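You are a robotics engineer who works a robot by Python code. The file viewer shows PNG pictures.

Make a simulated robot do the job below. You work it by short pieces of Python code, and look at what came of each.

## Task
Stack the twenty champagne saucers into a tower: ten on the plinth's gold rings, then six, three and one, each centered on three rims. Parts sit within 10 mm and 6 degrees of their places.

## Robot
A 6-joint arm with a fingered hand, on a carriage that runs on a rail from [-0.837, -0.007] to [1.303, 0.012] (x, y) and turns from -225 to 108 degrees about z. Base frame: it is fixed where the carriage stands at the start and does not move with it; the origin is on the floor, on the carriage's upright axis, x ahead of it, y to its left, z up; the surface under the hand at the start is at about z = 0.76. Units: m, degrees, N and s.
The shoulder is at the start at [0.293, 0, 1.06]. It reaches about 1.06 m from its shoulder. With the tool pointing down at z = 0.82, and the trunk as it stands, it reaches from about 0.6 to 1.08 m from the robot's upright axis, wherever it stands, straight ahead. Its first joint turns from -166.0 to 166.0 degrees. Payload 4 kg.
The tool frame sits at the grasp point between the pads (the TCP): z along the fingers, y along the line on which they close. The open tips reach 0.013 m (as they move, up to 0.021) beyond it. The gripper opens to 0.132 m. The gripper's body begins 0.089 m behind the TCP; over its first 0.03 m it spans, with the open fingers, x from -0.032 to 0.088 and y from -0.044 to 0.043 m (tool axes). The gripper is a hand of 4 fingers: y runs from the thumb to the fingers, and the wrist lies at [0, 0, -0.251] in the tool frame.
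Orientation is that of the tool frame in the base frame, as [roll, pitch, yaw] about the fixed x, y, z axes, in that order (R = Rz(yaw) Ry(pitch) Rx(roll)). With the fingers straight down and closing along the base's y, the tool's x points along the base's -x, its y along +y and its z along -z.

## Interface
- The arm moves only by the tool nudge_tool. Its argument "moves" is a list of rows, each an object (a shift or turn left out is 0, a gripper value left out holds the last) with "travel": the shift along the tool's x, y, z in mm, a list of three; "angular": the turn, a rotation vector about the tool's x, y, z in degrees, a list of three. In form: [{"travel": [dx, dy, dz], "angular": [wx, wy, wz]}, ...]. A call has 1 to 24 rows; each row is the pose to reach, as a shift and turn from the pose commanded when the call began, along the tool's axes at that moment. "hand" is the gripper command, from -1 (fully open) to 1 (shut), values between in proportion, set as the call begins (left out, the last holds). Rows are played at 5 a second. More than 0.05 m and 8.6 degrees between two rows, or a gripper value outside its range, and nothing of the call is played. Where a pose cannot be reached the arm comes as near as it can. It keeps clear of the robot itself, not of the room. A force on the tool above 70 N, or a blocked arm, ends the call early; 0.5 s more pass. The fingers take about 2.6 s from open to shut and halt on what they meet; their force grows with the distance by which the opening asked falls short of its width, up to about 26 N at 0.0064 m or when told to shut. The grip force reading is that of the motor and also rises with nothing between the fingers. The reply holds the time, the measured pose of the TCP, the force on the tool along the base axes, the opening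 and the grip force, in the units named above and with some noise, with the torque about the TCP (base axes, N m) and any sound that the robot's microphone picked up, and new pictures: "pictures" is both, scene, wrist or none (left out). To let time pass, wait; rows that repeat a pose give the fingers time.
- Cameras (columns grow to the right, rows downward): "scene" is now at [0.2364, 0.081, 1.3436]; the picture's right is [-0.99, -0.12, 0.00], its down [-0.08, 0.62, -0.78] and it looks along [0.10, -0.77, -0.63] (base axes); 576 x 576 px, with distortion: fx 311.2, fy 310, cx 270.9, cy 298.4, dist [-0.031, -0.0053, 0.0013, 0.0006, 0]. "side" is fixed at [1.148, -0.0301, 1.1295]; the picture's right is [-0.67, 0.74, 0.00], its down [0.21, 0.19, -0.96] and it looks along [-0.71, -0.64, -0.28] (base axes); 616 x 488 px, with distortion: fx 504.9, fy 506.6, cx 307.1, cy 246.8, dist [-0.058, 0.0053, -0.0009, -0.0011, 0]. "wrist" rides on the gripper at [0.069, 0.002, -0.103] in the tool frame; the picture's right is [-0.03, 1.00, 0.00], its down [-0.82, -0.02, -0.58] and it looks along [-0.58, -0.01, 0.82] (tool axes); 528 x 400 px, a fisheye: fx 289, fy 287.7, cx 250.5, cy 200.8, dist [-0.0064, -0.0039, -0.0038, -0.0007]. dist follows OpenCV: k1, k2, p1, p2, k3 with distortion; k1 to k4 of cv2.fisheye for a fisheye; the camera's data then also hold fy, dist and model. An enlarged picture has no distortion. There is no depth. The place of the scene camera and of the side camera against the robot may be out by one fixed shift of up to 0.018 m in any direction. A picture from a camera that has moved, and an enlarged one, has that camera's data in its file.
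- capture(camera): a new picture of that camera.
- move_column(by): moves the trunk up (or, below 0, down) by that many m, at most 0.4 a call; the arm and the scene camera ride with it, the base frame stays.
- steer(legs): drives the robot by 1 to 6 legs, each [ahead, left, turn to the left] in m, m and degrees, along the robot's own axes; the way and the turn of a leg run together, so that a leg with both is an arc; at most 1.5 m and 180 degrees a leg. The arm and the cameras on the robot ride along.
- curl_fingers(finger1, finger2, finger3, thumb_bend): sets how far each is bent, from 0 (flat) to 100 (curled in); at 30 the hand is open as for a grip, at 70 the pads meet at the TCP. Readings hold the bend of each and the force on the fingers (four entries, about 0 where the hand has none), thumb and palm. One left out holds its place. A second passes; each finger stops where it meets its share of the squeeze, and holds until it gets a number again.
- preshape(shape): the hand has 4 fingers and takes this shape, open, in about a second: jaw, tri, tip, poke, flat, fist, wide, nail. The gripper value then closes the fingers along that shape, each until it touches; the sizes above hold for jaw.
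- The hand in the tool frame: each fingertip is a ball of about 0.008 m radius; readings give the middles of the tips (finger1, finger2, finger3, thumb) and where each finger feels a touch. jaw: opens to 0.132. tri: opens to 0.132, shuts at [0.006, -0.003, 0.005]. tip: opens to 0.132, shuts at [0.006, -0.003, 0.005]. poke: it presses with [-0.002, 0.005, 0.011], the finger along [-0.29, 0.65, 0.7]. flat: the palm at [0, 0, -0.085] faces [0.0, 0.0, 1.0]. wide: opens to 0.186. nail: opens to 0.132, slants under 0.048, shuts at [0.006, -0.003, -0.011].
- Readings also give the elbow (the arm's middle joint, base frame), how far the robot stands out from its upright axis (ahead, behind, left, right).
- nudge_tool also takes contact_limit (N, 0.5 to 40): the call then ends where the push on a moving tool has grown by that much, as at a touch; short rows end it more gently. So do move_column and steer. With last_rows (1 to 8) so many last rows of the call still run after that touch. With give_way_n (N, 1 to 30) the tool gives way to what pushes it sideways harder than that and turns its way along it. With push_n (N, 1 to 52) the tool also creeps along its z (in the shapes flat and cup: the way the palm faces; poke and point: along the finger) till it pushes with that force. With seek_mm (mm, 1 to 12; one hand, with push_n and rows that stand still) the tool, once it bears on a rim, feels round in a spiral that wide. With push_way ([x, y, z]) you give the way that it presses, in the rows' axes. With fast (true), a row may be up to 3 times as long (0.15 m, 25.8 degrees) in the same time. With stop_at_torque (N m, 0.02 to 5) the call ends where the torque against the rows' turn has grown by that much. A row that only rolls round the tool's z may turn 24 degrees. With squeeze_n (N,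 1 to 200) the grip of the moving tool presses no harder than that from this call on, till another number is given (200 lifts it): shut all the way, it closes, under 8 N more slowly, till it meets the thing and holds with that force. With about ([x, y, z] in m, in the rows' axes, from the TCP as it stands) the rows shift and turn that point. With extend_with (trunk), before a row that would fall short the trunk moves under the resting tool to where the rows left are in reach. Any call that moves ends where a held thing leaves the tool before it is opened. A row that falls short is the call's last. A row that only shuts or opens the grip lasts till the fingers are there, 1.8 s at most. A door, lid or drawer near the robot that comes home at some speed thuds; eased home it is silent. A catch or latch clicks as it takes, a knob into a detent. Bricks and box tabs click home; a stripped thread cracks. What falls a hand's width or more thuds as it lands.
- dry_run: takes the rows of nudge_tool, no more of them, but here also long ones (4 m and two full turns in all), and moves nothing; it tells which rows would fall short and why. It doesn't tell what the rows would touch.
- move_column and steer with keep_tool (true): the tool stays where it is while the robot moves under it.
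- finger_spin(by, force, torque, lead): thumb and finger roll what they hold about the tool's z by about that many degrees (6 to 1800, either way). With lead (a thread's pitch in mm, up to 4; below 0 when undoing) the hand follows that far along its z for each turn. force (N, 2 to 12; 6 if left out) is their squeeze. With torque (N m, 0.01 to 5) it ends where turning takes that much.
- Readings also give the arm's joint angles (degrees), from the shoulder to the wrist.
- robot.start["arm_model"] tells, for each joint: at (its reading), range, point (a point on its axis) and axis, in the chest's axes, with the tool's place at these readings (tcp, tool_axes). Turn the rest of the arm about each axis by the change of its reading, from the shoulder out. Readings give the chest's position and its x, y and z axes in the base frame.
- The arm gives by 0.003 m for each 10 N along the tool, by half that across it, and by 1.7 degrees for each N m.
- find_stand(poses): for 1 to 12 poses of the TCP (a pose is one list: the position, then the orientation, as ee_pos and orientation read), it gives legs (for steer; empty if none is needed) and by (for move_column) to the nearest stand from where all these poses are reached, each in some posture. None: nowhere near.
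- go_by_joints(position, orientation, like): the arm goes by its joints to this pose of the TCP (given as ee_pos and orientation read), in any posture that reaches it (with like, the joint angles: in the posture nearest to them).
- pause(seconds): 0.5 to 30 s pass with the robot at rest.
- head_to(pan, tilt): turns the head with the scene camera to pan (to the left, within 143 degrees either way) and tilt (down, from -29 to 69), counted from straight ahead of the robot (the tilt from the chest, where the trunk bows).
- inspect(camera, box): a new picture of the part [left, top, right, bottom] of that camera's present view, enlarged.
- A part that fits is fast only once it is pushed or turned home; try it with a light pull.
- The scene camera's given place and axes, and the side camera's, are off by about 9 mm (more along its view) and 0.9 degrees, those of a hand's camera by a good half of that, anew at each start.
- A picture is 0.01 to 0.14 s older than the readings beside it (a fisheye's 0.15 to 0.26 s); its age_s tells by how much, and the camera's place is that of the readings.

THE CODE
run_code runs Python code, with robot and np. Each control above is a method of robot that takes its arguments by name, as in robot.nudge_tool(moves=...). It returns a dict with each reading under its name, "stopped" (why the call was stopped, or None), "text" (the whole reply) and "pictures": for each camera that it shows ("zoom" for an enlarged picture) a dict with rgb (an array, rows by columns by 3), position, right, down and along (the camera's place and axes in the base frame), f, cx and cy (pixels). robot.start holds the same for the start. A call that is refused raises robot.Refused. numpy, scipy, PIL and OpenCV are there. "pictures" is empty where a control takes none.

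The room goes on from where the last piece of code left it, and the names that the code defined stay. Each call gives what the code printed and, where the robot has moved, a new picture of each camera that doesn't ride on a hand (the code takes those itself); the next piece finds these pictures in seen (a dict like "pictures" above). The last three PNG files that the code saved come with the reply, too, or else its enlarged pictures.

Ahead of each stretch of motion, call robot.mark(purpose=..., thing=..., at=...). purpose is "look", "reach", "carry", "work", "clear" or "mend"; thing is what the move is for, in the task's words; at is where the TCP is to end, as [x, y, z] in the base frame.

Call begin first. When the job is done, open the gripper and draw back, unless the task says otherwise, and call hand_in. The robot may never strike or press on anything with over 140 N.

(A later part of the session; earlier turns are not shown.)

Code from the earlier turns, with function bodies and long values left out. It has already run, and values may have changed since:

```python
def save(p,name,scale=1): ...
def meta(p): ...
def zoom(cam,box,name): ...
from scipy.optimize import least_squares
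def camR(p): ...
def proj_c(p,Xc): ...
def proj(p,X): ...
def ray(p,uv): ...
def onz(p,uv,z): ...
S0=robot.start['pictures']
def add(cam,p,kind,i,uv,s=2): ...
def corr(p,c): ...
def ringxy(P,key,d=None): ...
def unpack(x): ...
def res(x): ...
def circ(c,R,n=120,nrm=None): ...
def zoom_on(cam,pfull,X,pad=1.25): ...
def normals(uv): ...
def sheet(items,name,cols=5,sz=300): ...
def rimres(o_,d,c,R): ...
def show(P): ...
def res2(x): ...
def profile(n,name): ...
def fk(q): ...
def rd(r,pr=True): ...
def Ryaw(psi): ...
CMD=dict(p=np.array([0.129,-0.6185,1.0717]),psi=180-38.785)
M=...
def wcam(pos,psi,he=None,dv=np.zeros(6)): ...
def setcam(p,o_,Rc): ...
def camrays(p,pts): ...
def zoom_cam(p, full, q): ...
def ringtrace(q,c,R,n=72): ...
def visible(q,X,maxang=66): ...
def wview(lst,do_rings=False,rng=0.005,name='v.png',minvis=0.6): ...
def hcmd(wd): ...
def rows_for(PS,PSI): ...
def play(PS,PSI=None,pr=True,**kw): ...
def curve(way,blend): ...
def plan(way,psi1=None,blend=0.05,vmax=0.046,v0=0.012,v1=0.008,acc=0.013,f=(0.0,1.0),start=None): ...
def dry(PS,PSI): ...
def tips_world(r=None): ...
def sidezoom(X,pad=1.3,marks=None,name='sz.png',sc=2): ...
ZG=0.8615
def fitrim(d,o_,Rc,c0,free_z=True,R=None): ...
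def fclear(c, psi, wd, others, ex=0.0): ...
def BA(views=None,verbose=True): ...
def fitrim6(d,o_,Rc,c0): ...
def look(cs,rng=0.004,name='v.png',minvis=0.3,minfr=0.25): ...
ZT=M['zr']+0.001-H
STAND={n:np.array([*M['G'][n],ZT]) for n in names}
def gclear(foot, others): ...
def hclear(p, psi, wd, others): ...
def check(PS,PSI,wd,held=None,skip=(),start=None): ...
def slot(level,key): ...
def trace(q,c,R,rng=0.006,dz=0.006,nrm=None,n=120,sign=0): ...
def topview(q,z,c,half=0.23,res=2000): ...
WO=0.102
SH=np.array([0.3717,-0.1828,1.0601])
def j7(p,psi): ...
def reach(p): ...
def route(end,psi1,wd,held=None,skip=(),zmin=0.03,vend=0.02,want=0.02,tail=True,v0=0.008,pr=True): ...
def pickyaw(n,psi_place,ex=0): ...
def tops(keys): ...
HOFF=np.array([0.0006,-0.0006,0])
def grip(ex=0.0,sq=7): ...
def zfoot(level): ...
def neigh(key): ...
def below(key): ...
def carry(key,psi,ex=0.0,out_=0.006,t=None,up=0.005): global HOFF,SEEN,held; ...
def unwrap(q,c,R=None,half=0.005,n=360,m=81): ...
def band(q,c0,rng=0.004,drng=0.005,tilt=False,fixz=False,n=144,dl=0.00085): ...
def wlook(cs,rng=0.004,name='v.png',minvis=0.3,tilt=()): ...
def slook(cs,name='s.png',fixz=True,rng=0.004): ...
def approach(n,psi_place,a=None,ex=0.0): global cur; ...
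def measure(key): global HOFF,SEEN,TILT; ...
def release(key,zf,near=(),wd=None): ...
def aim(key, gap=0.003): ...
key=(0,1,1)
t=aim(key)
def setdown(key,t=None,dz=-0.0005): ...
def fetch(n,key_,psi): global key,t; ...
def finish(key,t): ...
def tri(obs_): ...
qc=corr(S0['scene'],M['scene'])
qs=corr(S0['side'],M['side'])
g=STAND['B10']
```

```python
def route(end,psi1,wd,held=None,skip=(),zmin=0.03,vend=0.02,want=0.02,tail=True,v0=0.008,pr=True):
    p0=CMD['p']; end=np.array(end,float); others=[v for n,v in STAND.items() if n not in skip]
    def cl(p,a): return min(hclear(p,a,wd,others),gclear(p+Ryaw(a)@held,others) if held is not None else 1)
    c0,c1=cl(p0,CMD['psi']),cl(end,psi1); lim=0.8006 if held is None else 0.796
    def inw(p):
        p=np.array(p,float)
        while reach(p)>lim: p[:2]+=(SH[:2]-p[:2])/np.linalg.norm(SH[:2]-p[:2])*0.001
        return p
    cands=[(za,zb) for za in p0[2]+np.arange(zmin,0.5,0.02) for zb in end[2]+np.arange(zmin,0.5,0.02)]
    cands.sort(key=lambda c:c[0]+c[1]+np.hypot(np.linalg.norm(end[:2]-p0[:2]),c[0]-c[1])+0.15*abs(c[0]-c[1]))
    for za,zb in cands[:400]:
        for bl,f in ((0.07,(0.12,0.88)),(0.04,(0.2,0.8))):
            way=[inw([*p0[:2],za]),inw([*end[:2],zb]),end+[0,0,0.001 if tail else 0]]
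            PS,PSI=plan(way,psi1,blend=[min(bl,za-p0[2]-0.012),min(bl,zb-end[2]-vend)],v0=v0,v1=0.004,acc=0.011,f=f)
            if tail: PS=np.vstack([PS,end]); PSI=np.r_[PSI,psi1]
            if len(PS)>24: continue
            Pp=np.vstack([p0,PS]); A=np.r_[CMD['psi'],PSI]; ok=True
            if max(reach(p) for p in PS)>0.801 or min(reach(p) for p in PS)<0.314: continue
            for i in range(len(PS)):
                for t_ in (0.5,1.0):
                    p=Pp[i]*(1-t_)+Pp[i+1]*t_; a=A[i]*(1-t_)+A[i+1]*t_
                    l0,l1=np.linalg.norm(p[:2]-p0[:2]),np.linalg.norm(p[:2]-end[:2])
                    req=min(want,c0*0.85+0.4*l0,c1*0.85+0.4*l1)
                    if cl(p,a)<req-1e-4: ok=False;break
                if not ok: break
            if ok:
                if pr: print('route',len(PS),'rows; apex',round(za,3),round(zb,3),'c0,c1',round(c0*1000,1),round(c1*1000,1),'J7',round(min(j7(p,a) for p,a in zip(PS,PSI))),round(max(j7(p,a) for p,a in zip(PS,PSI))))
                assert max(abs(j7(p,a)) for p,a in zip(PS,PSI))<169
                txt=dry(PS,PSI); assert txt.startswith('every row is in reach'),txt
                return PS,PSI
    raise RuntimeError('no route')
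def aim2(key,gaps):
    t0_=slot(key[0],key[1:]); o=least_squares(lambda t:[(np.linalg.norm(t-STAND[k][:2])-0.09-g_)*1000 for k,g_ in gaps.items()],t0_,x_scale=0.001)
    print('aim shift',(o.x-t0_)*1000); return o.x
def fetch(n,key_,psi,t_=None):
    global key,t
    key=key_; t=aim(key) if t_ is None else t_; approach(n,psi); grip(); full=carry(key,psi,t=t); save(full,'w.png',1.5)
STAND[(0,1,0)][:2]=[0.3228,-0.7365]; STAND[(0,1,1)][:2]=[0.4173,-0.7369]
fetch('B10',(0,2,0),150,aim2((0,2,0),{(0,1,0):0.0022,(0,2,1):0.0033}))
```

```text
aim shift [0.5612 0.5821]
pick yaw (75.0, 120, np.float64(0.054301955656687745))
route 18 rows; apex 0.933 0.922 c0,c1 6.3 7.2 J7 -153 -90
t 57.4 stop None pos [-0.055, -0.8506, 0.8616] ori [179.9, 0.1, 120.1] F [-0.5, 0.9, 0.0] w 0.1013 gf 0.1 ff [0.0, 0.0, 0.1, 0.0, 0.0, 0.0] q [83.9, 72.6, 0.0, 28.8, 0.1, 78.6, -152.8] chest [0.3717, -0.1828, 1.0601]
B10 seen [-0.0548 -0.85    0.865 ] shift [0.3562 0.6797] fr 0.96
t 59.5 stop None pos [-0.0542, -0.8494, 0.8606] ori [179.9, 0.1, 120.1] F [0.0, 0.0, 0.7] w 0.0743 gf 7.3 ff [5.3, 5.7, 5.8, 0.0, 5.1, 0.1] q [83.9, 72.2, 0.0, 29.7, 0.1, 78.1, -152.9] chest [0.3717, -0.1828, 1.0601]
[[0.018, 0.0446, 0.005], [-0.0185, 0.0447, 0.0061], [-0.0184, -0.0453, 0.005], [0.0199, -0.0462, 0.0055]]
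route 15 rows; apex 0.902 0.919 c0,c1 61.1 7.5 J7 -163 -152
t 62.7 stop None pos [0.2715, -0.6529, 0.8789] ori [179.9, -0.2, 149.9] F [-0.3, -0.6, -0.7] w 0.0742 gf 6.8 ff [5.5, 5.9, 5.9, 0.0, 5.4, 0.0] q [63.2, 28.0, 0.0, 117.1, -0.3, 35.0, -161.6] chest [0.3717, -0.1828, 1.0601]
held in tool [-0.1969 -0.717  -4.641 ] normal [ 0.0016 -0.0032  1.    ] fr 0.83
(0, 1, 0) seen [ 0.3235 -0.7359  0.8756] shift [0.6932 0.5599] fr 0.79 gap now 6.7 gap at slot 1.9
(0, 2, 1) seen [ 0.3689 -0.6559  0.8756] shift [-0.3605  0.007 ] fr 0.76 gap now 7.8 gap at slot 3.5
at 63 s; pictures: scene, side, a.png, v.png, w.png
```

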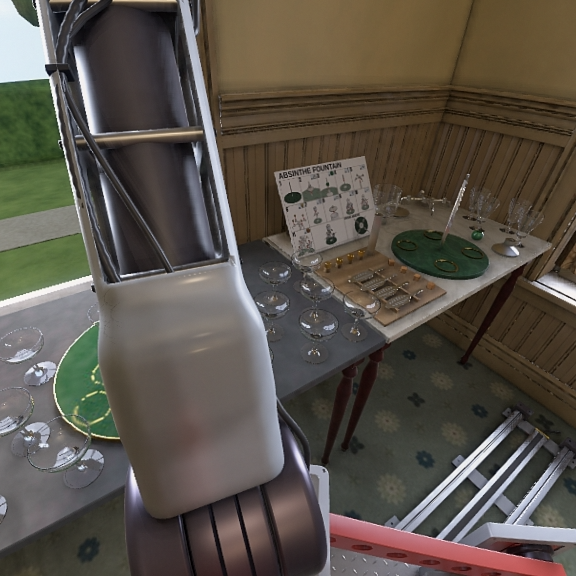

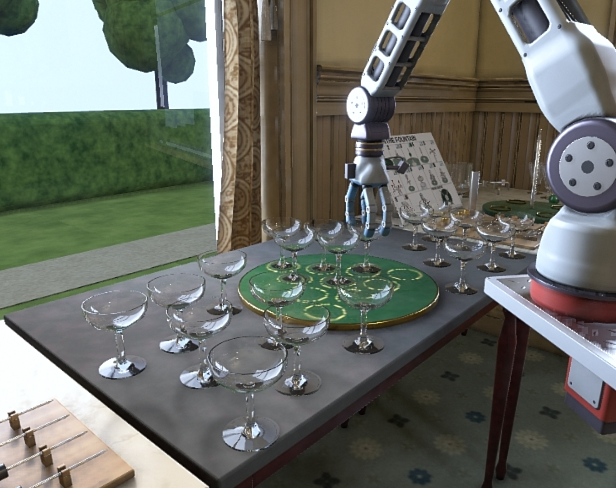

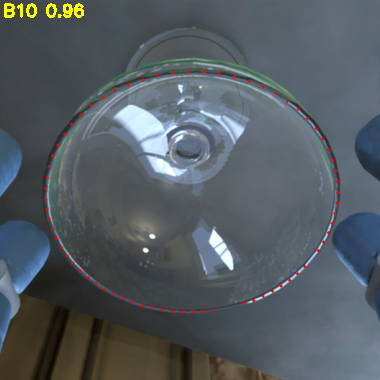

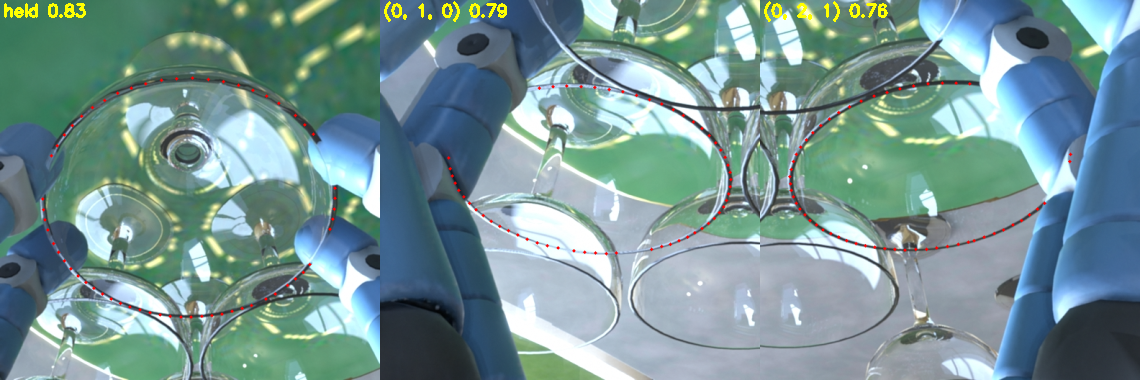

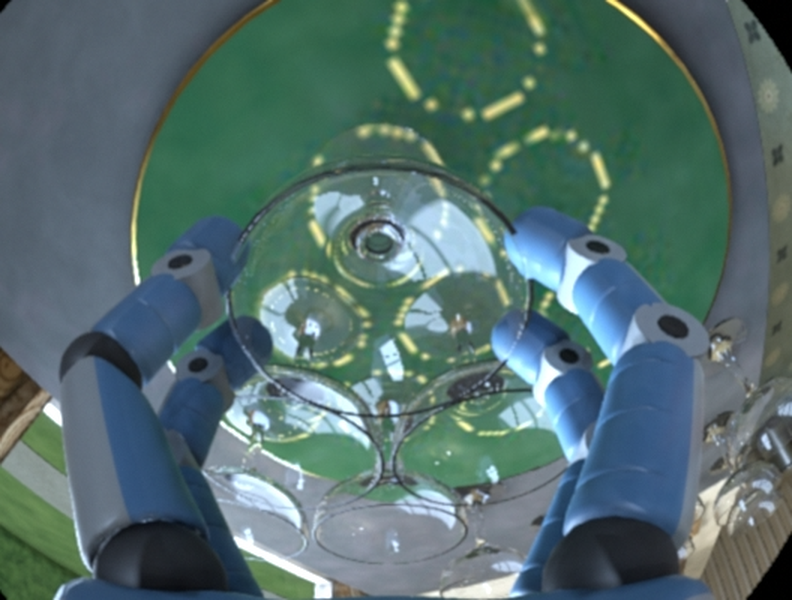

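```python
finish(key,t); fetch('B9',(0,3,1),90,aim2((0,3,1),{(0,2,0):0.002,(0,2,1):0.0033}))
```

```text
t 63.8 stop None pos [0.2754, -0.6558, 0.8728] ori [179.9, -0.2, 149.9] F [-0.5, 0.0, -0.2] w 0.0742 gf 7.4 ff [5.5, 5.9, 5.8, 0.0, 5.3, 0.0] q [62.7, 28.7, 0.0, 117.0, -0.3, 34.5, -161.1] chest [0.3716, -0.1828, 1.0602]
t 65.4 stop None pos [0.2756, -0.6557, 0.8723] ori [179.9, -0.2, 149.9] F [0.3, -0.1, -0.2] w 0.101 gf 0.0 ff [0.0, 0.0, 0.0, 0.0, 0.0, 0.0] q [62.7, 28.7, 0.0, 117.0, -0.3, 34.4, -161.1] chest [0.3717, -0.1828, 1.0601]
(0, 2, 0) seen [ 0.2758 -0.6569  0.8775] shift [-0.1482  0.1924] fr 0.99 [-0.0004  0.007   1.    ]
(0, 1, 0) seen [ 0.3232 -0.7355  0.8783] shift [0.3806 1.0476] fr 0.77 
(0, 2, 1) seen [ 0.3687 -0.6555  0.878 ] shift [-0.5259  0.4329] fr 0.82 
off slot [0.413  0.7745]
aim shift [-0.7158 -0.3135]
pick yaw (209.0, 40, np.float64(0.016583119435482158))
route 23 rows; apex 0.933 0.922 c0,c1 6.6 7.2 J7 -163 -83
t 70.4 stop None pos [-0.1164, -0.6967, 0.8605] ori [180.0, 0.1, 39.9] F [0.2, 0.0, -0.6] w 0.1011 gf 0.2 ff [0.1, 0.0, 0.1, 0.1, 0.0, 0.0] q [94.7, 54.2, 0.0, 67.3, 0.1, 58.5, -83.5] chest [0.3717, -0.1828, 1.0601]
B9 seen [-0.1161 -0.6963  0.8651] shift [-0.6377  0.646 ] fr 0.98
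t 72.5 stop None pos [-0.1168, -0.696, 0.8613] ori [180.0, 0.1, 39.9] F [-0.5, -1.1, -0.1] w 0.0757 gf 7.2 ff [5.3, 6.2, 5.6, 0.0, 5.1, 0.0] q [94.8, 54.3, 0.0, 67.3, 0.0, 58.5, -83.6] chest [0.3717, -0.1828, 1.0601]
[[0.0179, 0.046, 0.0064], [-0.0178, 0.0432, 0.0049], [-0.019, -0.0454, 0.0048], [0.0194, -0.0462, 0.0063]]
route 21 rows; apex 1.002 1.019 c0,c1 17.8 7.3 J7 -98 -84
t 77.0 stop None pos [0.3216, -0.5702, 0.8789] ori [-179.9, -0.1, 90.2] F [0.0, 0.1, -0.7] w 0.0746 gf 6.4 ff [5.4, 6.3, 6.1, 0.0, 5.3, 0.0] q [58.7, 19.8, 0.0, 132.6, -0.2, 27.7, -97.5] chest [0.3717, -0.1828, 1.0601]
held in tool [ 1.0406 -0.1697 -4.8281] normal [ 0.006 -0.006  1.   ] fr 0.92
(0, 2, 1) seen [ 0.3684 -0.6548  0.8786] shift [-0.8016  1.1798] fr 0.6 gap now 7.5 gap at slot 1.8
(0, 2, 0) seen [ 0.2749 -0.6575  0.8771] shift [-0.8928 -0.5797] fr 0.75 gap now 8.9 gap at slot 3.6
at 77 s; pictures: scene, side, a.png, v.png, w.png
```

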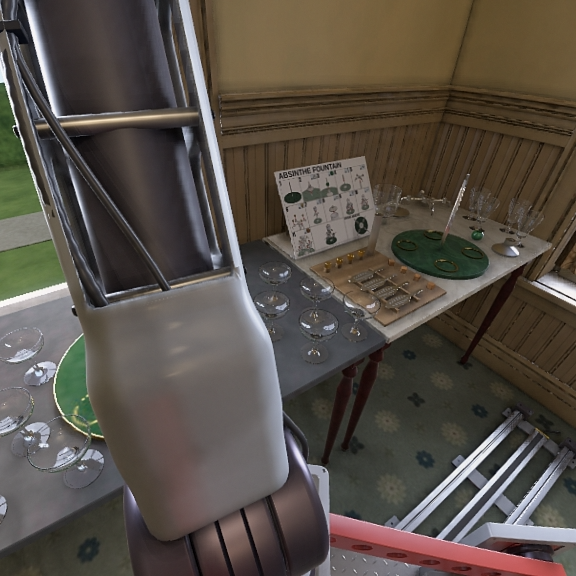

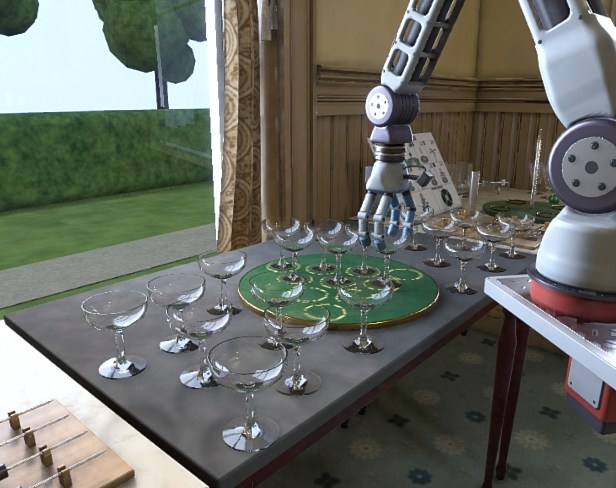

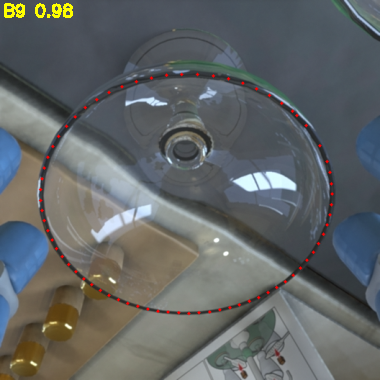

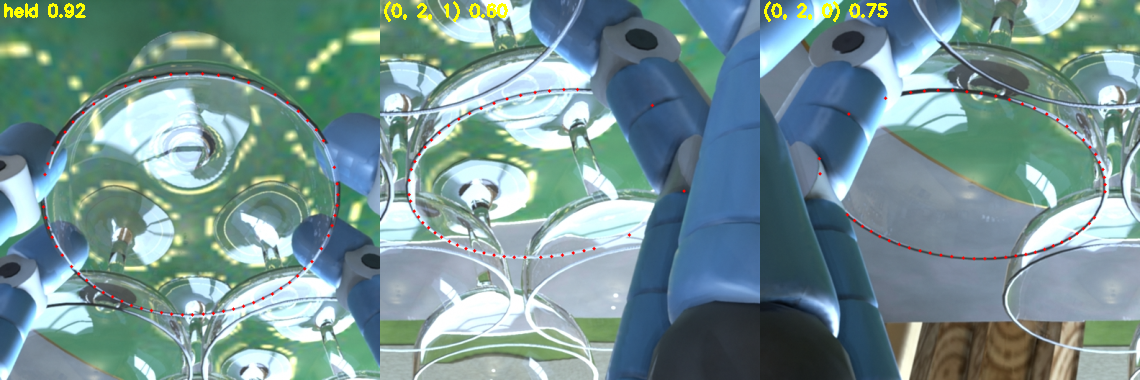

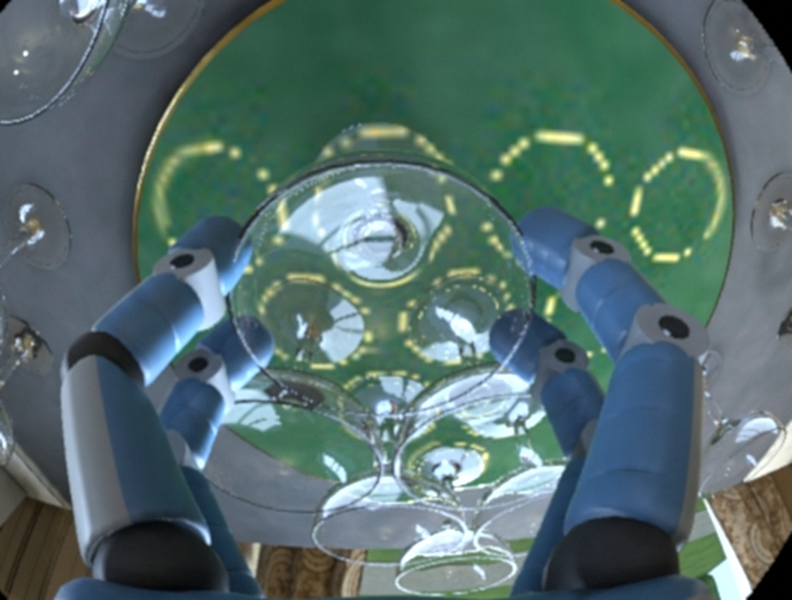

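```python
def relshift(w_=0.7):
    v=[c[:2]-STAND[k][:2] for k,(c,fr) in SEEN.items() if fr>0.5]
    return np.clip(np.mean(v,0),-0.0012,0.0012)*w_ if v else np.zeros(2)
finish(key,t+relshift()); fetch('A8',(0,2,2),30,aim2((0,2,2),{(0,1,1):0.002,(0,2,1):0.0033}))
```

```text
t 78.1 stop None pos [0.3197, -0.5776, 0.8721] ori [-179.9, -0.1, 90.2] F [-0.3, 0.0, -0.6] w 0.0746 gf 7.5 ff [5.3, 6.3, 6.4, 0.0, 5.5, 0.0] q [58.7, 21.2, 0.0, 131.6, -0.2, 27.2, -97.5] chest [0.3717, -0.1828, 1.0602]
t 79.7 stop None pos [0.3199, -0.5769, 0.8716] ori [-179.9, -0.1, 90.2] F [0.8, 0.6, 0.4] w 0.102 gf 0.0 ff [0.0, 0.1, 0.1, 0.0, 0.0, 0.0] q [58.7, 21.3, 0.0, 131.6, -0.2, 27.1, -97.5] chest [0.3717, -0.1828, 1.0601]
(0, 3, 1) seen [ 0.3197 -0.5766  0.8779] shift [-0.1565 -0.3457] fr 0.99 [ 0.0046 -0.0071  1.    ]
(0, 2, 1) seen [ 0.3693 -0.6561  0.8785] shift [ 0.0279 -0.1449] fr 0.67 
(0, 2, 0) seen [ 0.2753 -0.6571  0.878 ] shift [-0.4723 -0.1648] fr 0.79 
off slot [-1.4654 -0.4492]
aim shift [ 0.1647 -1.4521]
pick yaw (75.0, 60, np.float64(0.04780087068189599))
route 15 rows; apex 0.933 0.922 c0,c1 5.5 7.2 J7 -97 -37
t 83.0 stop None pos [0.6041, -0.7406, 0.8612] ori [179.9, 0.1, 59.9] F [0.1, 0.2, 0.6] w 0.1019 gf 0.1 ff [0.0, 0.0, 0.0, 0.0, 0.0, 0.1] q [28.6, 41.4, 0.0, 93.8, -0.1, 44.8, -37.2] chest [0.3717, -0.1828, 1.0601]
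A8 seen [ 0.6032 -0.7419  0.8638] shift [-1.3433 -1.3809] fr 0.99
t 84.0 stop None pos [0.6036, -0.7416, 0.8624] ori [179.9, 0.1, 59.9] F [0.6, -0.1, -0.6] w 0.0863 gf 0.1 ff [0.3, 0.0, 0.0, 0.0, 0.0, 0.1] q [28.7, 41.5, 0.0, 93.5, -0.1, 44.9, -37.3] chest [0.3717, -0.1828, 1.0601]
t 84.6 stop None pos [0.6035, -0.7416, 0.8622] ori [179.9, 0.1, 59.9] F [-0.1, 0.1, 0.1] w 0.0788 gf 4.1 ff [0.2, 0.7, 0.0, 0.1, 1.2, 0.1] q [28.7, 41.5, 0.0, 93.5, -0.1, 44.9, -37.3] chest [0.3717, -0.1828, 1.0601]
t 85.1 stop None pos [0.6036, -0.7417, 0.8619] ori [179.9, 0.1, 59.9] F [1.1, -0.4, -0.5] w 0.0742 gf 7.1 ff [5.6, 5.9, 6.0, 0.0, 4.9, 0.0] q [28.7, 41.5, 0.0, 93.5, -0.1, 44.9, -37.3] chest [0.3717, -0.1828, 1.0601]
[[0.0184, 0.045, 0.0049], [-0.0182, 0.044, 0.0054], [-0.0181, -0.0449, 0.0047], [0.0195, -0.0452, 0.0042]]
route 11 rows; apex 0.902 0.919 c0,c1 53.2 7.3 J7 -38 -19
t 87.8 stop None pos [0.4671, -0.6534, 0.8777] ori [-179.8, -0.2, 30.1] F [-1.4, 0.7, -0.4] w 0.0736 gf 6.9 ff [5.7, 6.0, 6.1, 0.1, 5.2, 0.0] q [39.8, 27.9, 0.0, 117.3, -0.1, 34.9, -18.6] chest [0.3717, -0.1828, 1.0601]
held in tool [ 0.3235 -0.37   -4.6943] normal [-0.0115 -0.009   0.9999] fr 0.88
(0, 1, 1) seen [ 0.4177 -0.7374  0.8779] shift [ 0.4366 -0.4752] fr 0.73 gap now 7.3 gap at slot 3.4
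(0, 2, 1) seen [ 0.369  -0.657   0.8774] shift [-0.1938 -1.057 ] fr 0.73 gap now 8.7 gap at slot 3.3
at 88 s; pictures: scene, side, a.png, v.png, w.png
```

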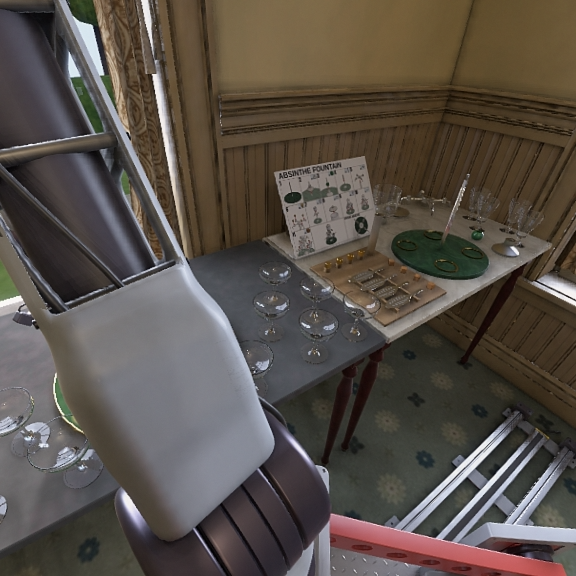

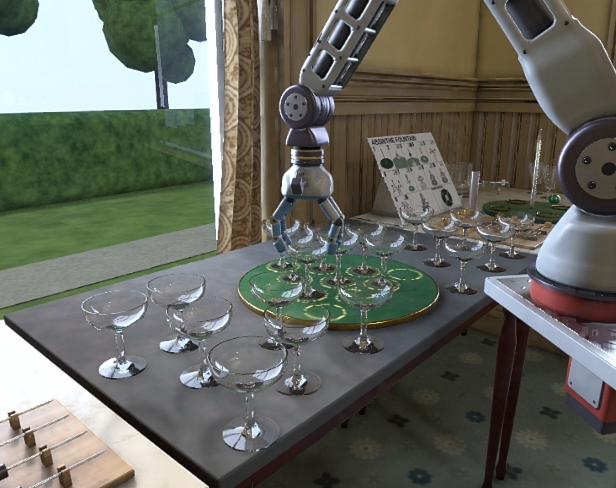

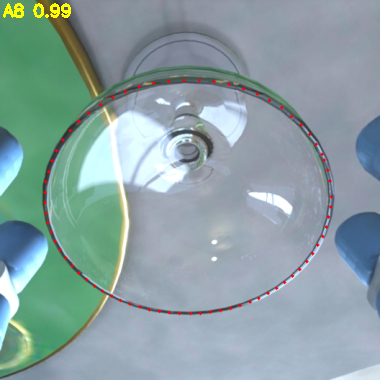

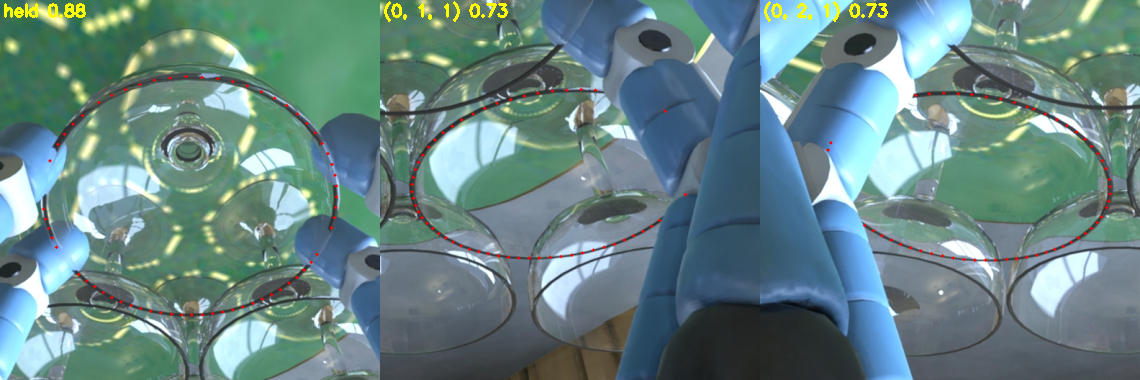

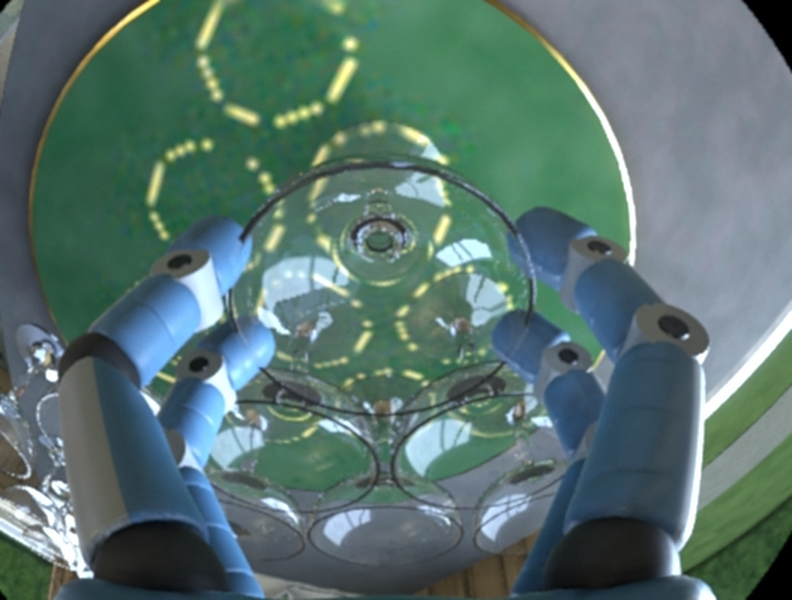

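```python
finish(key,t+relshift())
EX=-0.0195; key=(0,3,2); nb=neigh(key); print(nb)
v=STAND[(0,2,2)][:2]-STAND[(0,3,1)][:2]; psiS=np.degrees(np.arctan2(v[0],-v[1])); print('psi',psiS)
mid=(STAND[(0,2,2)][:2]+STAND[(0,3,1)][:2])/2; u=np.array([np.cos(np.radians(psiS)),np.sin(np.radians(psiS))])
print('half span',np.linalg.norm(v)/2,'slot ahead of the line',(slot(0,(3,2))-mid)@u,'ring ahead',(ringxy(M,(3,2))-mid)@u,'slot sideways',np.cross(np.r_[u,0],np.r_[slot(0,(3,2))-mid,0])[2])
for s_ in (0.0,0.001,0.002,0.003):
    tS=mid+u*((slot(0,(3,2))-mid)@u+s_); p=np.array([*(tS-EX*u),0.8725])
    print(s_,'off ring',np.linalg.norm(tS-ringxy(M,(3,2))),[round(hclear(p,psiS,wd,[STAND[k] for k in nb])*1000,1) for wd in (0.084,0.096)],[round((np.linalg.norm(tS-STAND[k][:2])-0.09)*1000,1) for k in nb])
for a in (30,45,60,75): print(a,hclear(np.array([*STAND['A7'][:2],ZG])-Ryaw(a)@[EX,0,0],a,WO,[v_ for m,v_ in STAND.items() if m!='A7']))
```

```text
t 88.9 stop None pos [0.4632, -0.658, 0.8728] ori [-179.9, -0.2, 30.1] F [0.5, -0.5, -1.4] w 0.0735 gf 6.4 ff [5.8, 6.1, 6.2, 0.0, 5.1, 0.0] q [40.4, 28.7, 0.0, 117.0, -0.1, 34.4, -19.2] chest [0.3717, -0.1827, 1.0602]
t 89.4 stop None pos [0.4633, -0.6579, 0.8725] ori [-179.9, -0.2, 30.1] F [0.5, 0.3, 1.6] w 0.0735 gf 6.9 ff [5.8, 6.0, 6.2, 0.1, 5.3, 0.0] q [40.4, 28.7, 0.0, 117.0, -0.1, 34.3, -19.2] chest [0.3717, -0.1827, 1.0602]
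t 91.0 stop None pos [0.4632, -0.6568, 0.8735] ori [-179.8, -0.2, 30.1] F [-0.1, -0.3, 0.4] w 0.0989 gf 0.2 ff [0.0, 0.0, 0.0, 0.0, 0.0, 0.0] q [40.4, 28.8, 0.0, 117.0, -0.1, 34.3, -19.2] chest [0.3717, -0.1828, 1.0601]
(0, 2, 2) seen [ 0.4627 -0.657   0.8772] shift [0.0546 0.3191] fr 0.99 [-0.0029  0.0007  1.    ]
(0, 1, 1) seen [ 0.417  -0.7371  0.8772] shift [-0.251  -0.2454] fr 0.78 
(0, 2, 1) seen [ 0.3684 -0.6568  0.8768] shift [-0.8092 -0.9093] fr 0.73 
off slot [ 0.3043 -1.6693]
[(0, 2, 1), (0, 3, 1), (0, 2, 2)]
psi 60.645899924817684
half span 0.08204359482551861 slot ahead of the line 0.047957794041812885 ring ahead 0.04611758881579462 slot sideways 6.981037115547095e-05
0.0 off ring 0.0018414458532733814 [np.float64(-1.2), np.float64(-3.5)] [np.float64(2.8), np.float64(5.0), np.float64(5.0)]
0.001 off ring 0.002841009201423775 [np.float64(-0.3), np.float64(-2.5)] [np.float64(3.8), np.float64(5.5), np.float64(5.5)]
0.002 off ring 0.0038407998821353467 [np.float64(0.6), np.float64(-1.6)] [np.float64(4.8), np.float64(6.1), np.float64(6.1)]
0.003 off ring 0.004840677038044136 [np.float64(1.5), np.float64(-0.6)] [np.float64(5.8), np.float64(6.6), np.float64(6.6)]
30 0.01940982034992618
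45 0.01876657108367122
60 0.009071666402375125
75 0.008024814026008395
at 91 s; pictures: scene, side, r.png
```

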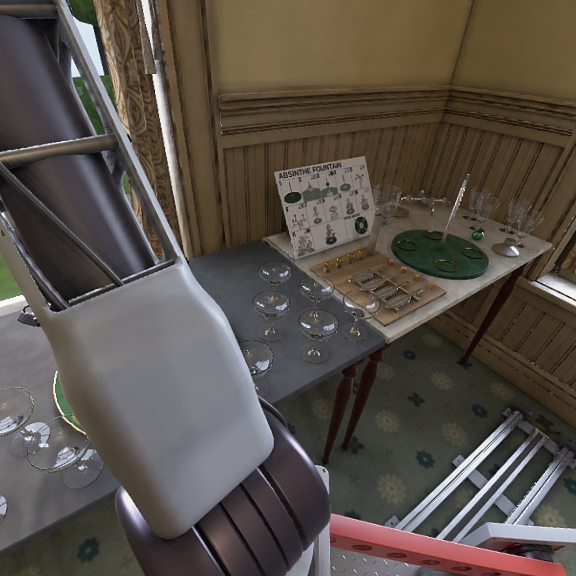

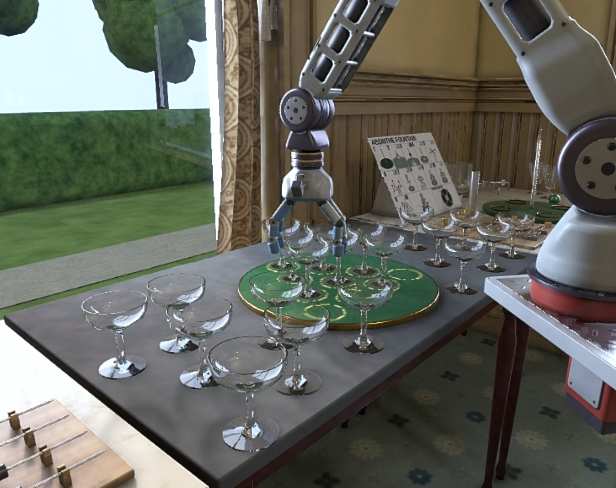

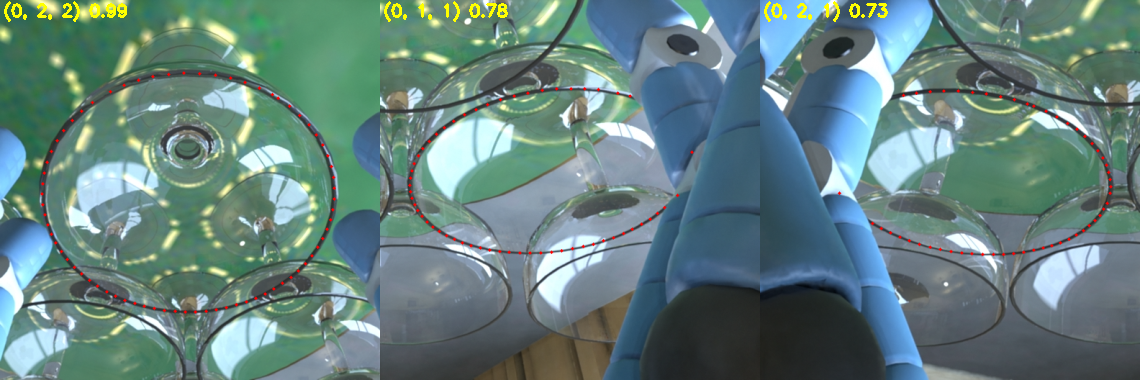

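```python
EX=-0.021
full=approach('A7',60,a=45,ex=EX); save(full,'w0.png',1.5)
hloc=Ryaw(CMD['psi']).T@(np.r_[STAND['A7'][:2],0]-np.r_[CMD['p'][:2],0]); print('glass in tool',hloc*1000)
```

```text
route 12 rows; apex 0.932 0.922 c0,c1 6.0 6.0 J7 -19 -9
t 93.7 stop None pos [0.6432, -0.5577, 0.8611] ori [-180.0, -0.1, 44.6] F [0.9, -0.1, -0.6] w 0.0989 gf 0.1 ff [0.0, 0.0, 0.0, 0.0, 0.0, 0.0] q [15.4, 28.0, 0.0, 121.1, 0.1, 30.9, -8.9] chest [0.3717, -0.1828, 1.0601]
A7 seen [ 0.6269 -0.575   0.8644] shift [-0.3589 -2.2035] fr 1.0
glass in tool [-22.8119   1.3043   0.    ]
at 94 s; pictures: scene, side, a.png, w0.png
```

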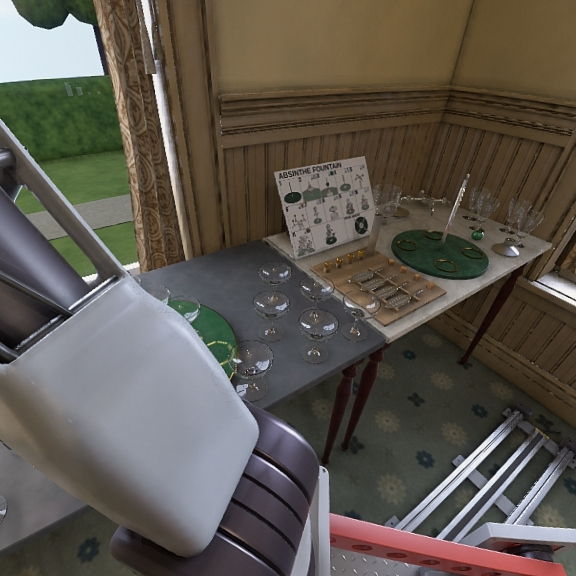

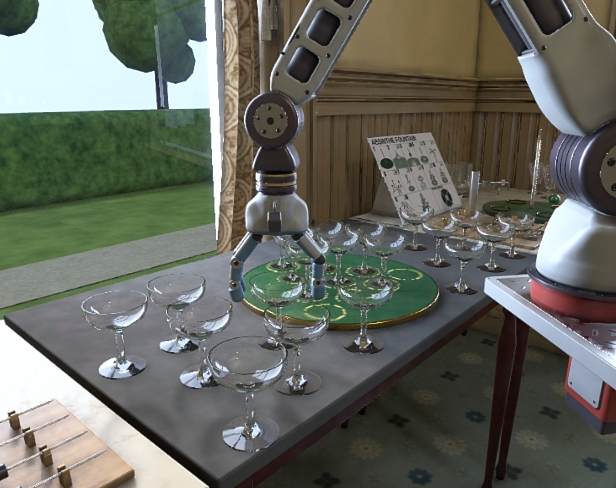

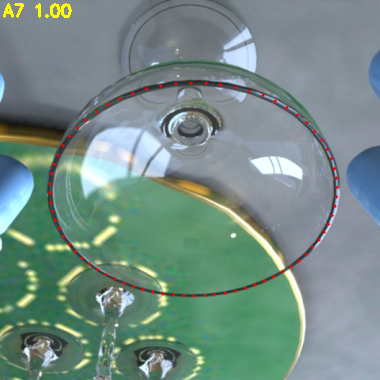

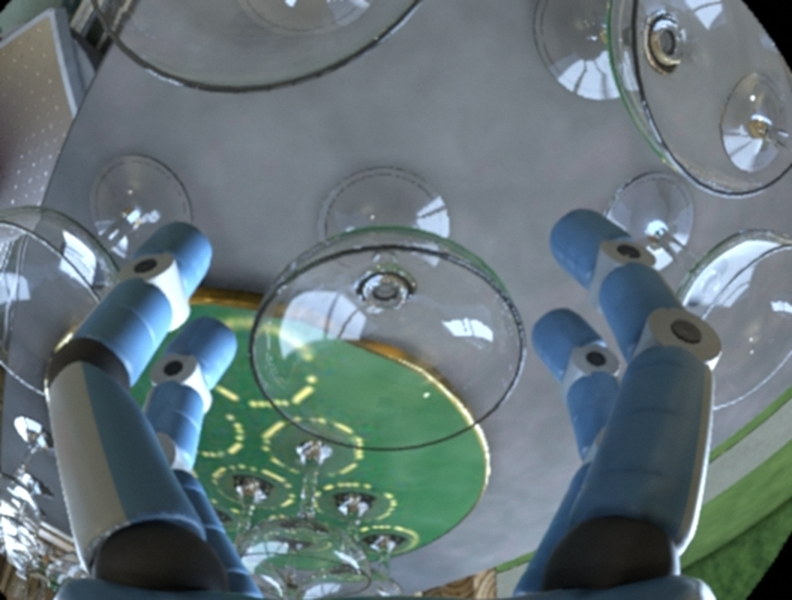

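```python
p=np.array([*STAND['A7'][:2],ZG])-Ryaw(CMD['psi'])@np.array([-0.0205,-0.0003,0])
r=play([p])
r=rd(robot.curl_fingers(finger1=53.5,finger2=50,finger3=50,thumb_bend=53.5)); print(r['text'][:700])
out,full=wlook(tops(['A7']),0.004,name='a.png',tilt=['A7']); c,n,fr=out['A7']; print(Ryaw(CMD['psi']).T@(c-CMD['p'])*1000,n,fr); save(full,'w.png',1.5)
T=tips_world(); sidezoom(np.r_[T,circ([*STAND['A7'][:2],0.76],0.045),T+[0,0,0.03]],1.1);
```

```text
t 94.2 stop None pos [0.6417, -0.5604, 0.8611] ori [-180.0, -0.2, 44.6] F [-0.8, -0.6, 0.7] w 0.0989 gf 0.1 ff [0.1, 0.0, 0.0, 0.1, 0.0, 0.0] q [15.7, 28.2, 0.0, 120.7, 0.1, 31.1, -9.3] chest [0.3717, -0.1828, 1.0601]
t 95.5 stop None pos [0.6418, -0.5604, 0.861] ori [-180.0, -0.2, 44.6] F [0.1, -0.5, -0.4] w 0.0633 gf 2.3 ff [0.1, 2.2, 2.0, 0.1, 0.0, 0.1] q [15.7, 28.2, 0.0, 120.7, 0.1, 31.0, -9.3] chest [0.3717, -0.1828, 1.0601]
time_s: 95.5
ee_pos: [0.6418, -0.5604, 0.861]
orientation: [-180.0, -0.2, 44.6]
wrist_force: [0.1, -0.5, -0.4]
mean force: [0.09, -0.23, -0.21]
moment: [0.0, 0.0, -0.01]
grip_width: 0.0633
grip_force: 2.3
shape: fingers
bend: [50.0, 46.0, 45.0, 53.0]
finger forces: [0.1, 2.2, 2.0, 0.1, 0.0, 0.1]
fingertips: [[0.017, 0.0405, 0.0073], [-0.0187, 0.0478, 0.0073], [-0.0184, -0.0494, 0.0067], [0.0178, -0.0374, 0.006]]
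touch: [-, [-0.0176, 0.0415, 0.0065], [-0.019, -0.0426, 0.0061], -]
joint angles: [15.7, 28.2, 0.0, 120.7, 0.1, 31.0, -9.3]
elbow: [0.5085, -0.3752, 1.4146]
trunk travel left (down, up): [-0.375, 0.253]
robot x, y, heading: [0.1434, -0.0012, -38.8]
stands out: [1.158, 1.02, 0.981, 0.
[-20.2414  -0.5844  -4.2323] [-0.0005 -0.0006  1.    ] 0.9375
at 96 s; pictures: scene, side, a.png, w.png, sz.png
```

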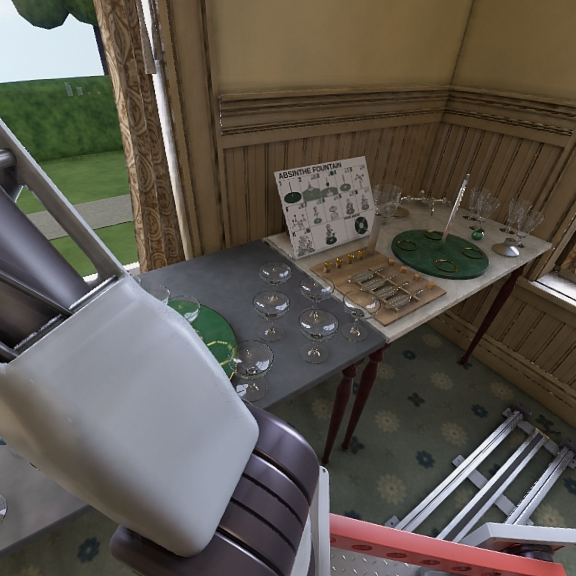

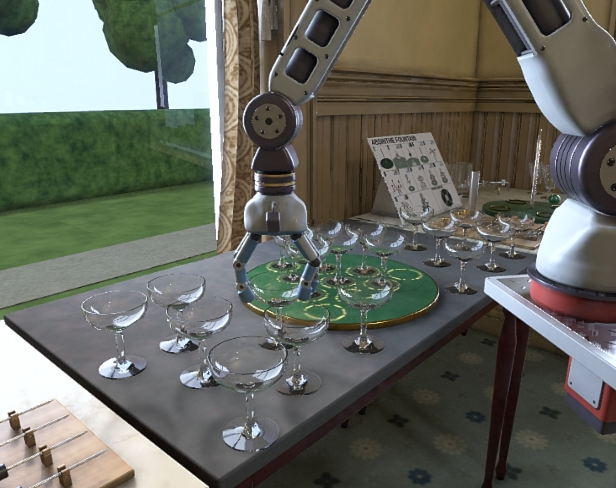

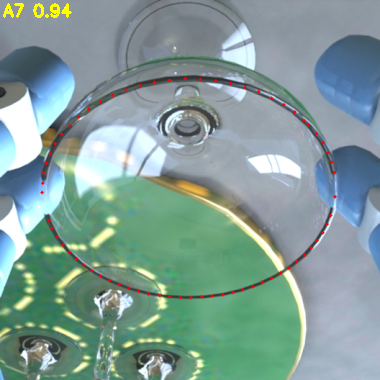

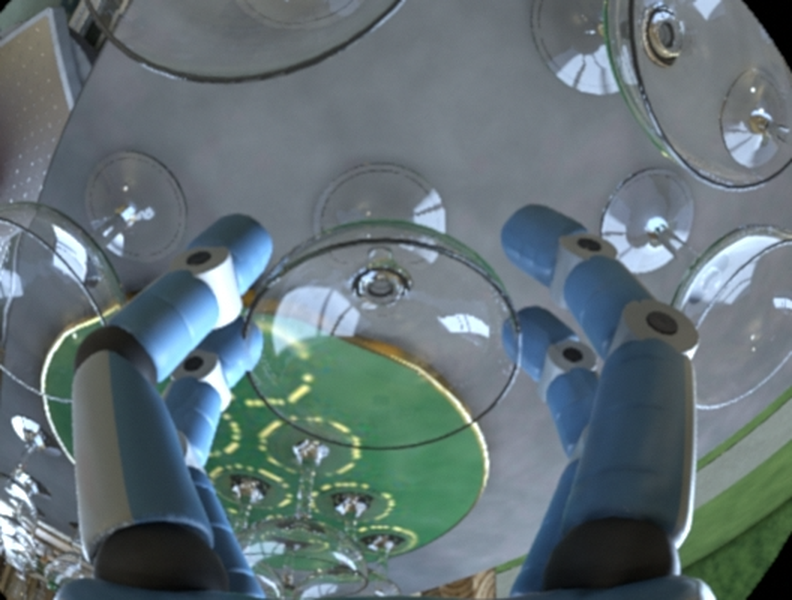

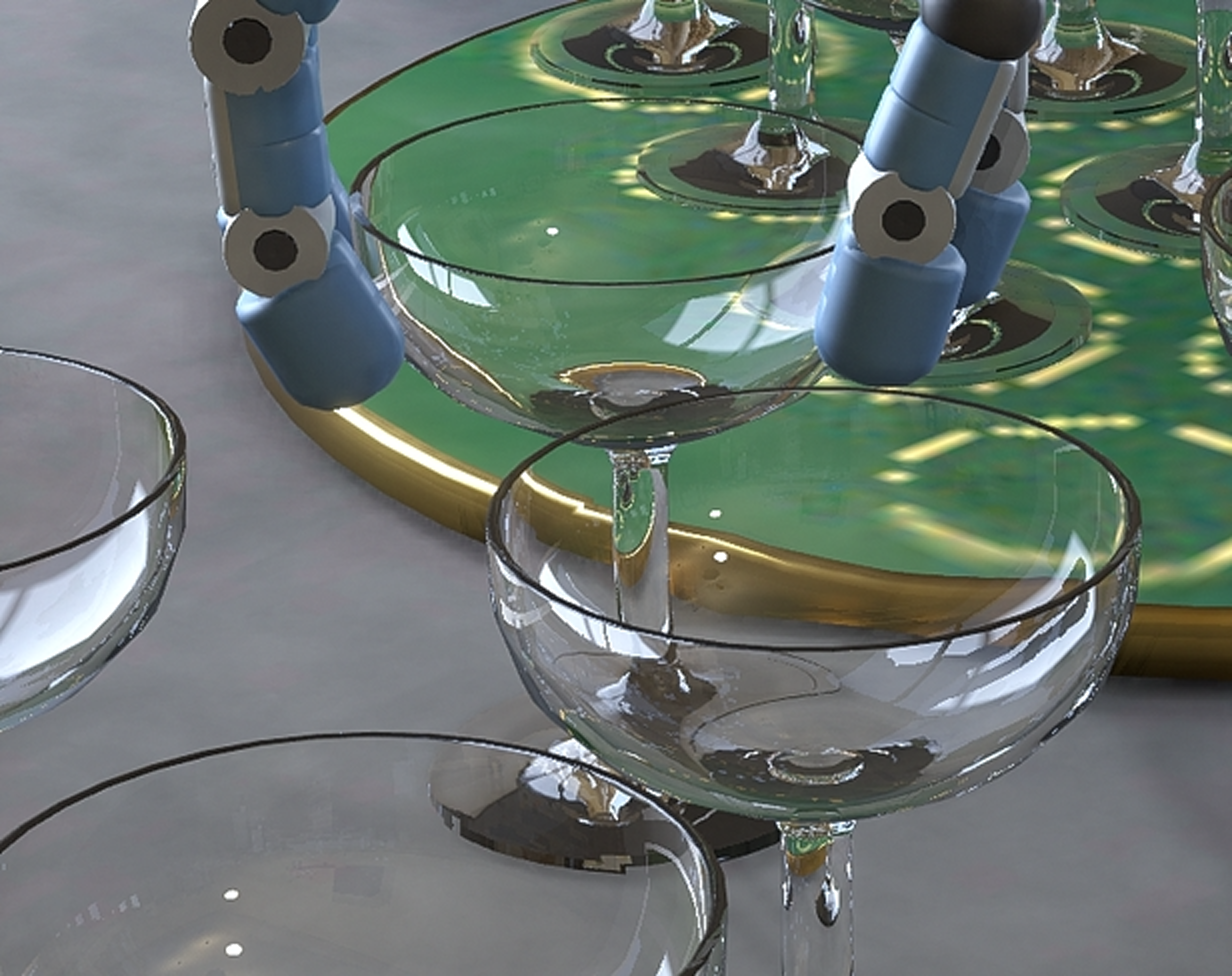

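```python
r=rd(robot.curl_fingers(finger1=56.5,finger2=60,finger3=60,thumb_bend=56.5)); print(r['text'][:620])
out,full=wlook(tops(['A7']),0.004,name='a.png',tilt=['A7']); c,n,fr=out['A7']; print(Ryaw(CMD['psi']).T@(c-CMD['p'])*1000,n,fr); save(full,'w.png',1.5)
```

```text
t 96.5 stop None pos [0.6416, -0.5604, 0.8609] ori [-180.0, -0.1, 44.6] F [0.1, -0.2, 0.3] w 0.0469 gf 4.7 ff [0.4, 4.0, 1.6, 0.1, 2.8, 0.0] q [15.7, 28.2, 0.0, 120.7, 0.1, 31.0, -9.2] chest [0.3717, -0.1828, 1.0601]
time_s: 96.5
ee_pos: [0.6416, -0.5604, 0.8609]
orientation: [-180.0, -0.1, 44.6]
wrist_force: [0.1, -0.2, 0.3]
mean force: [-0.02, 0.11, 0.18]
moment: [0.01, 0.02, -0.02]
grip_width: 0.0469
grip_force: 4.7
shape: fingers
bend: [55.0, 45.0, 45.0, 56.0]
finger forces: [0.4, 4.0, 1.6, 0.1, 2.8, 0.0]
fingertips: [[0.0183, 0.0325, 0.0055], [-0.0175, 0.0492, 0.008], [-0.0179, -0.0474, 0.0076], [0.0191, -0.0298, 0.0056]]
touch: [[0.0121, 0.0281, 0.0053], [-0.018, 0.0429, 0.0056], [-0.0194, -0.0421, 0.0066], [0.0131, -0.0278, 0.0016]]
joint angles: [15.7, 28.2, 0.0, 120.7, 0.1, 31.0, -9.2]
elbow: [0.5085, -0.3752, 1.4146
[-20.6438   0.4251  -4.5925] [ 0.0018 -0.0107  0.9999] 0.8194444444444444
at 97 s; pictures: scene, side, a.png, w.png
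```

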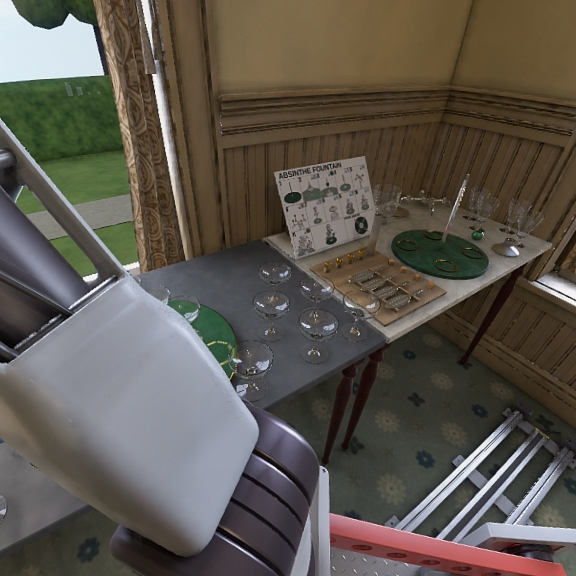

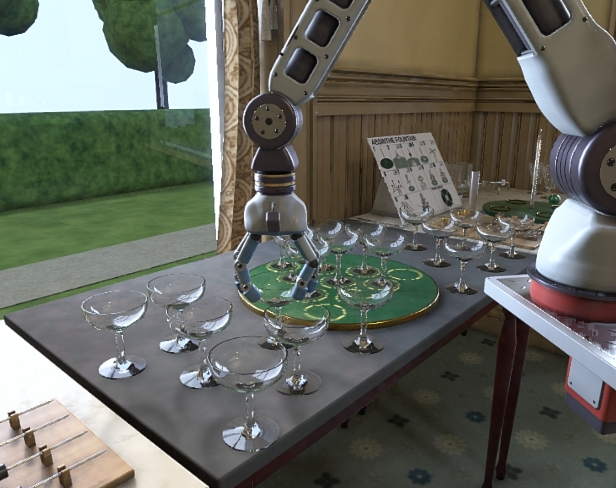

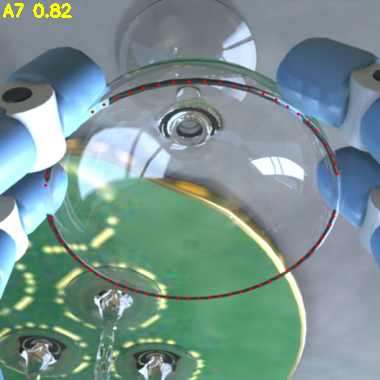

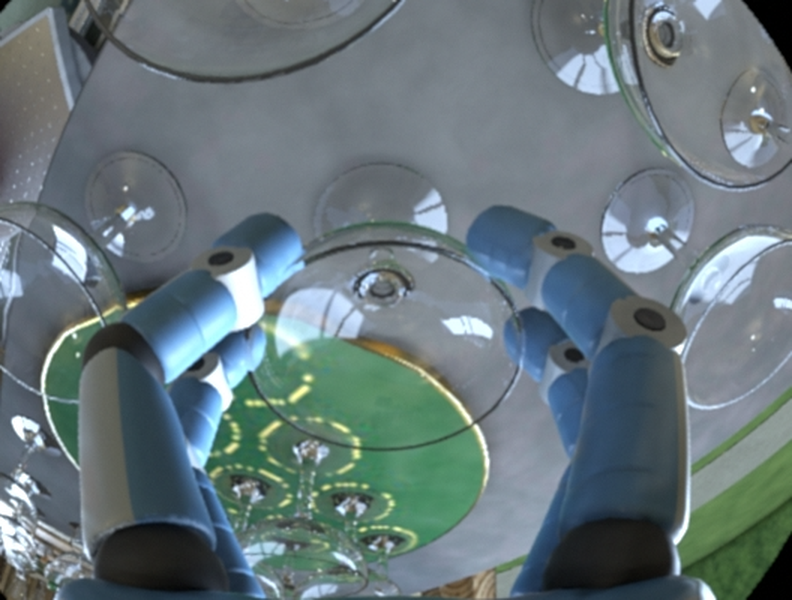

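```python
tS=mid+u*((slot(0,(3,2))-mid)@u+0.002); HOFF=np.array([-0.0207,0.0004,0]); held=HOFF+[0,0,ZG-ZT]; STAND.pop('A7')
robot.mark(purpose='carry',thing='champagne saucer',at=[float(v_) for v_ in np.array([*tS,0.8725])-Ryaw(psiS)@HOFF])
p0=CMD['p'].copy(); r=play([p0+[0,0,z] for z in (0.002,0.006,0.012,0.017,0.02)]); print(r['fingertips'])
out,full=wlook({'held':CMD['p']+Ryaw(CMD['psi'])@HOFF+[0,0,0.004]},0.004,name='a.png',tilt=['held']); c,n,fr=out['held']; print(Ryaw(CMD['psi']).T@(c-CMD['p'])*1000,n,fr)
T=tips_world(); ft=CMD['p']+Ryaw(CMD['psi'])@held; sidezoom(np.r_[T,circ(ft-[0,0,0.02],0.045),T+[0,0,0.03]],1.1,circ(ft,0.0345,16));
```

```text
t 98.0 stop None pos [0.6422, -0.5597, 0.8807] ori [-180.0, -0.2, 44.6] F [-0.1, 0.4, -1.5] w 0.0462 gf 4.9 ff [0.4, 4.0, 1.7, 0.0, 2.6, 0.0] q [15.8, 25.9, 0.0, 120.4, 0.1, 33.7, -9.4] chest [0.3717, -0.1828, 1.0601]
[[0.0183, 0.0325, 0.0055], [-0.0175, 0.0492, 0.008], [-0.0179, -0.0474, 0.0076], [0.0188, -0.0285, 0.0048]]
[-22.5981   1.5135  -2.0313] [-0.0008 -0.0095  1.    ] 0.7708333333333334
at 98 s; pictures: scene, side, a.png, sz.png
```

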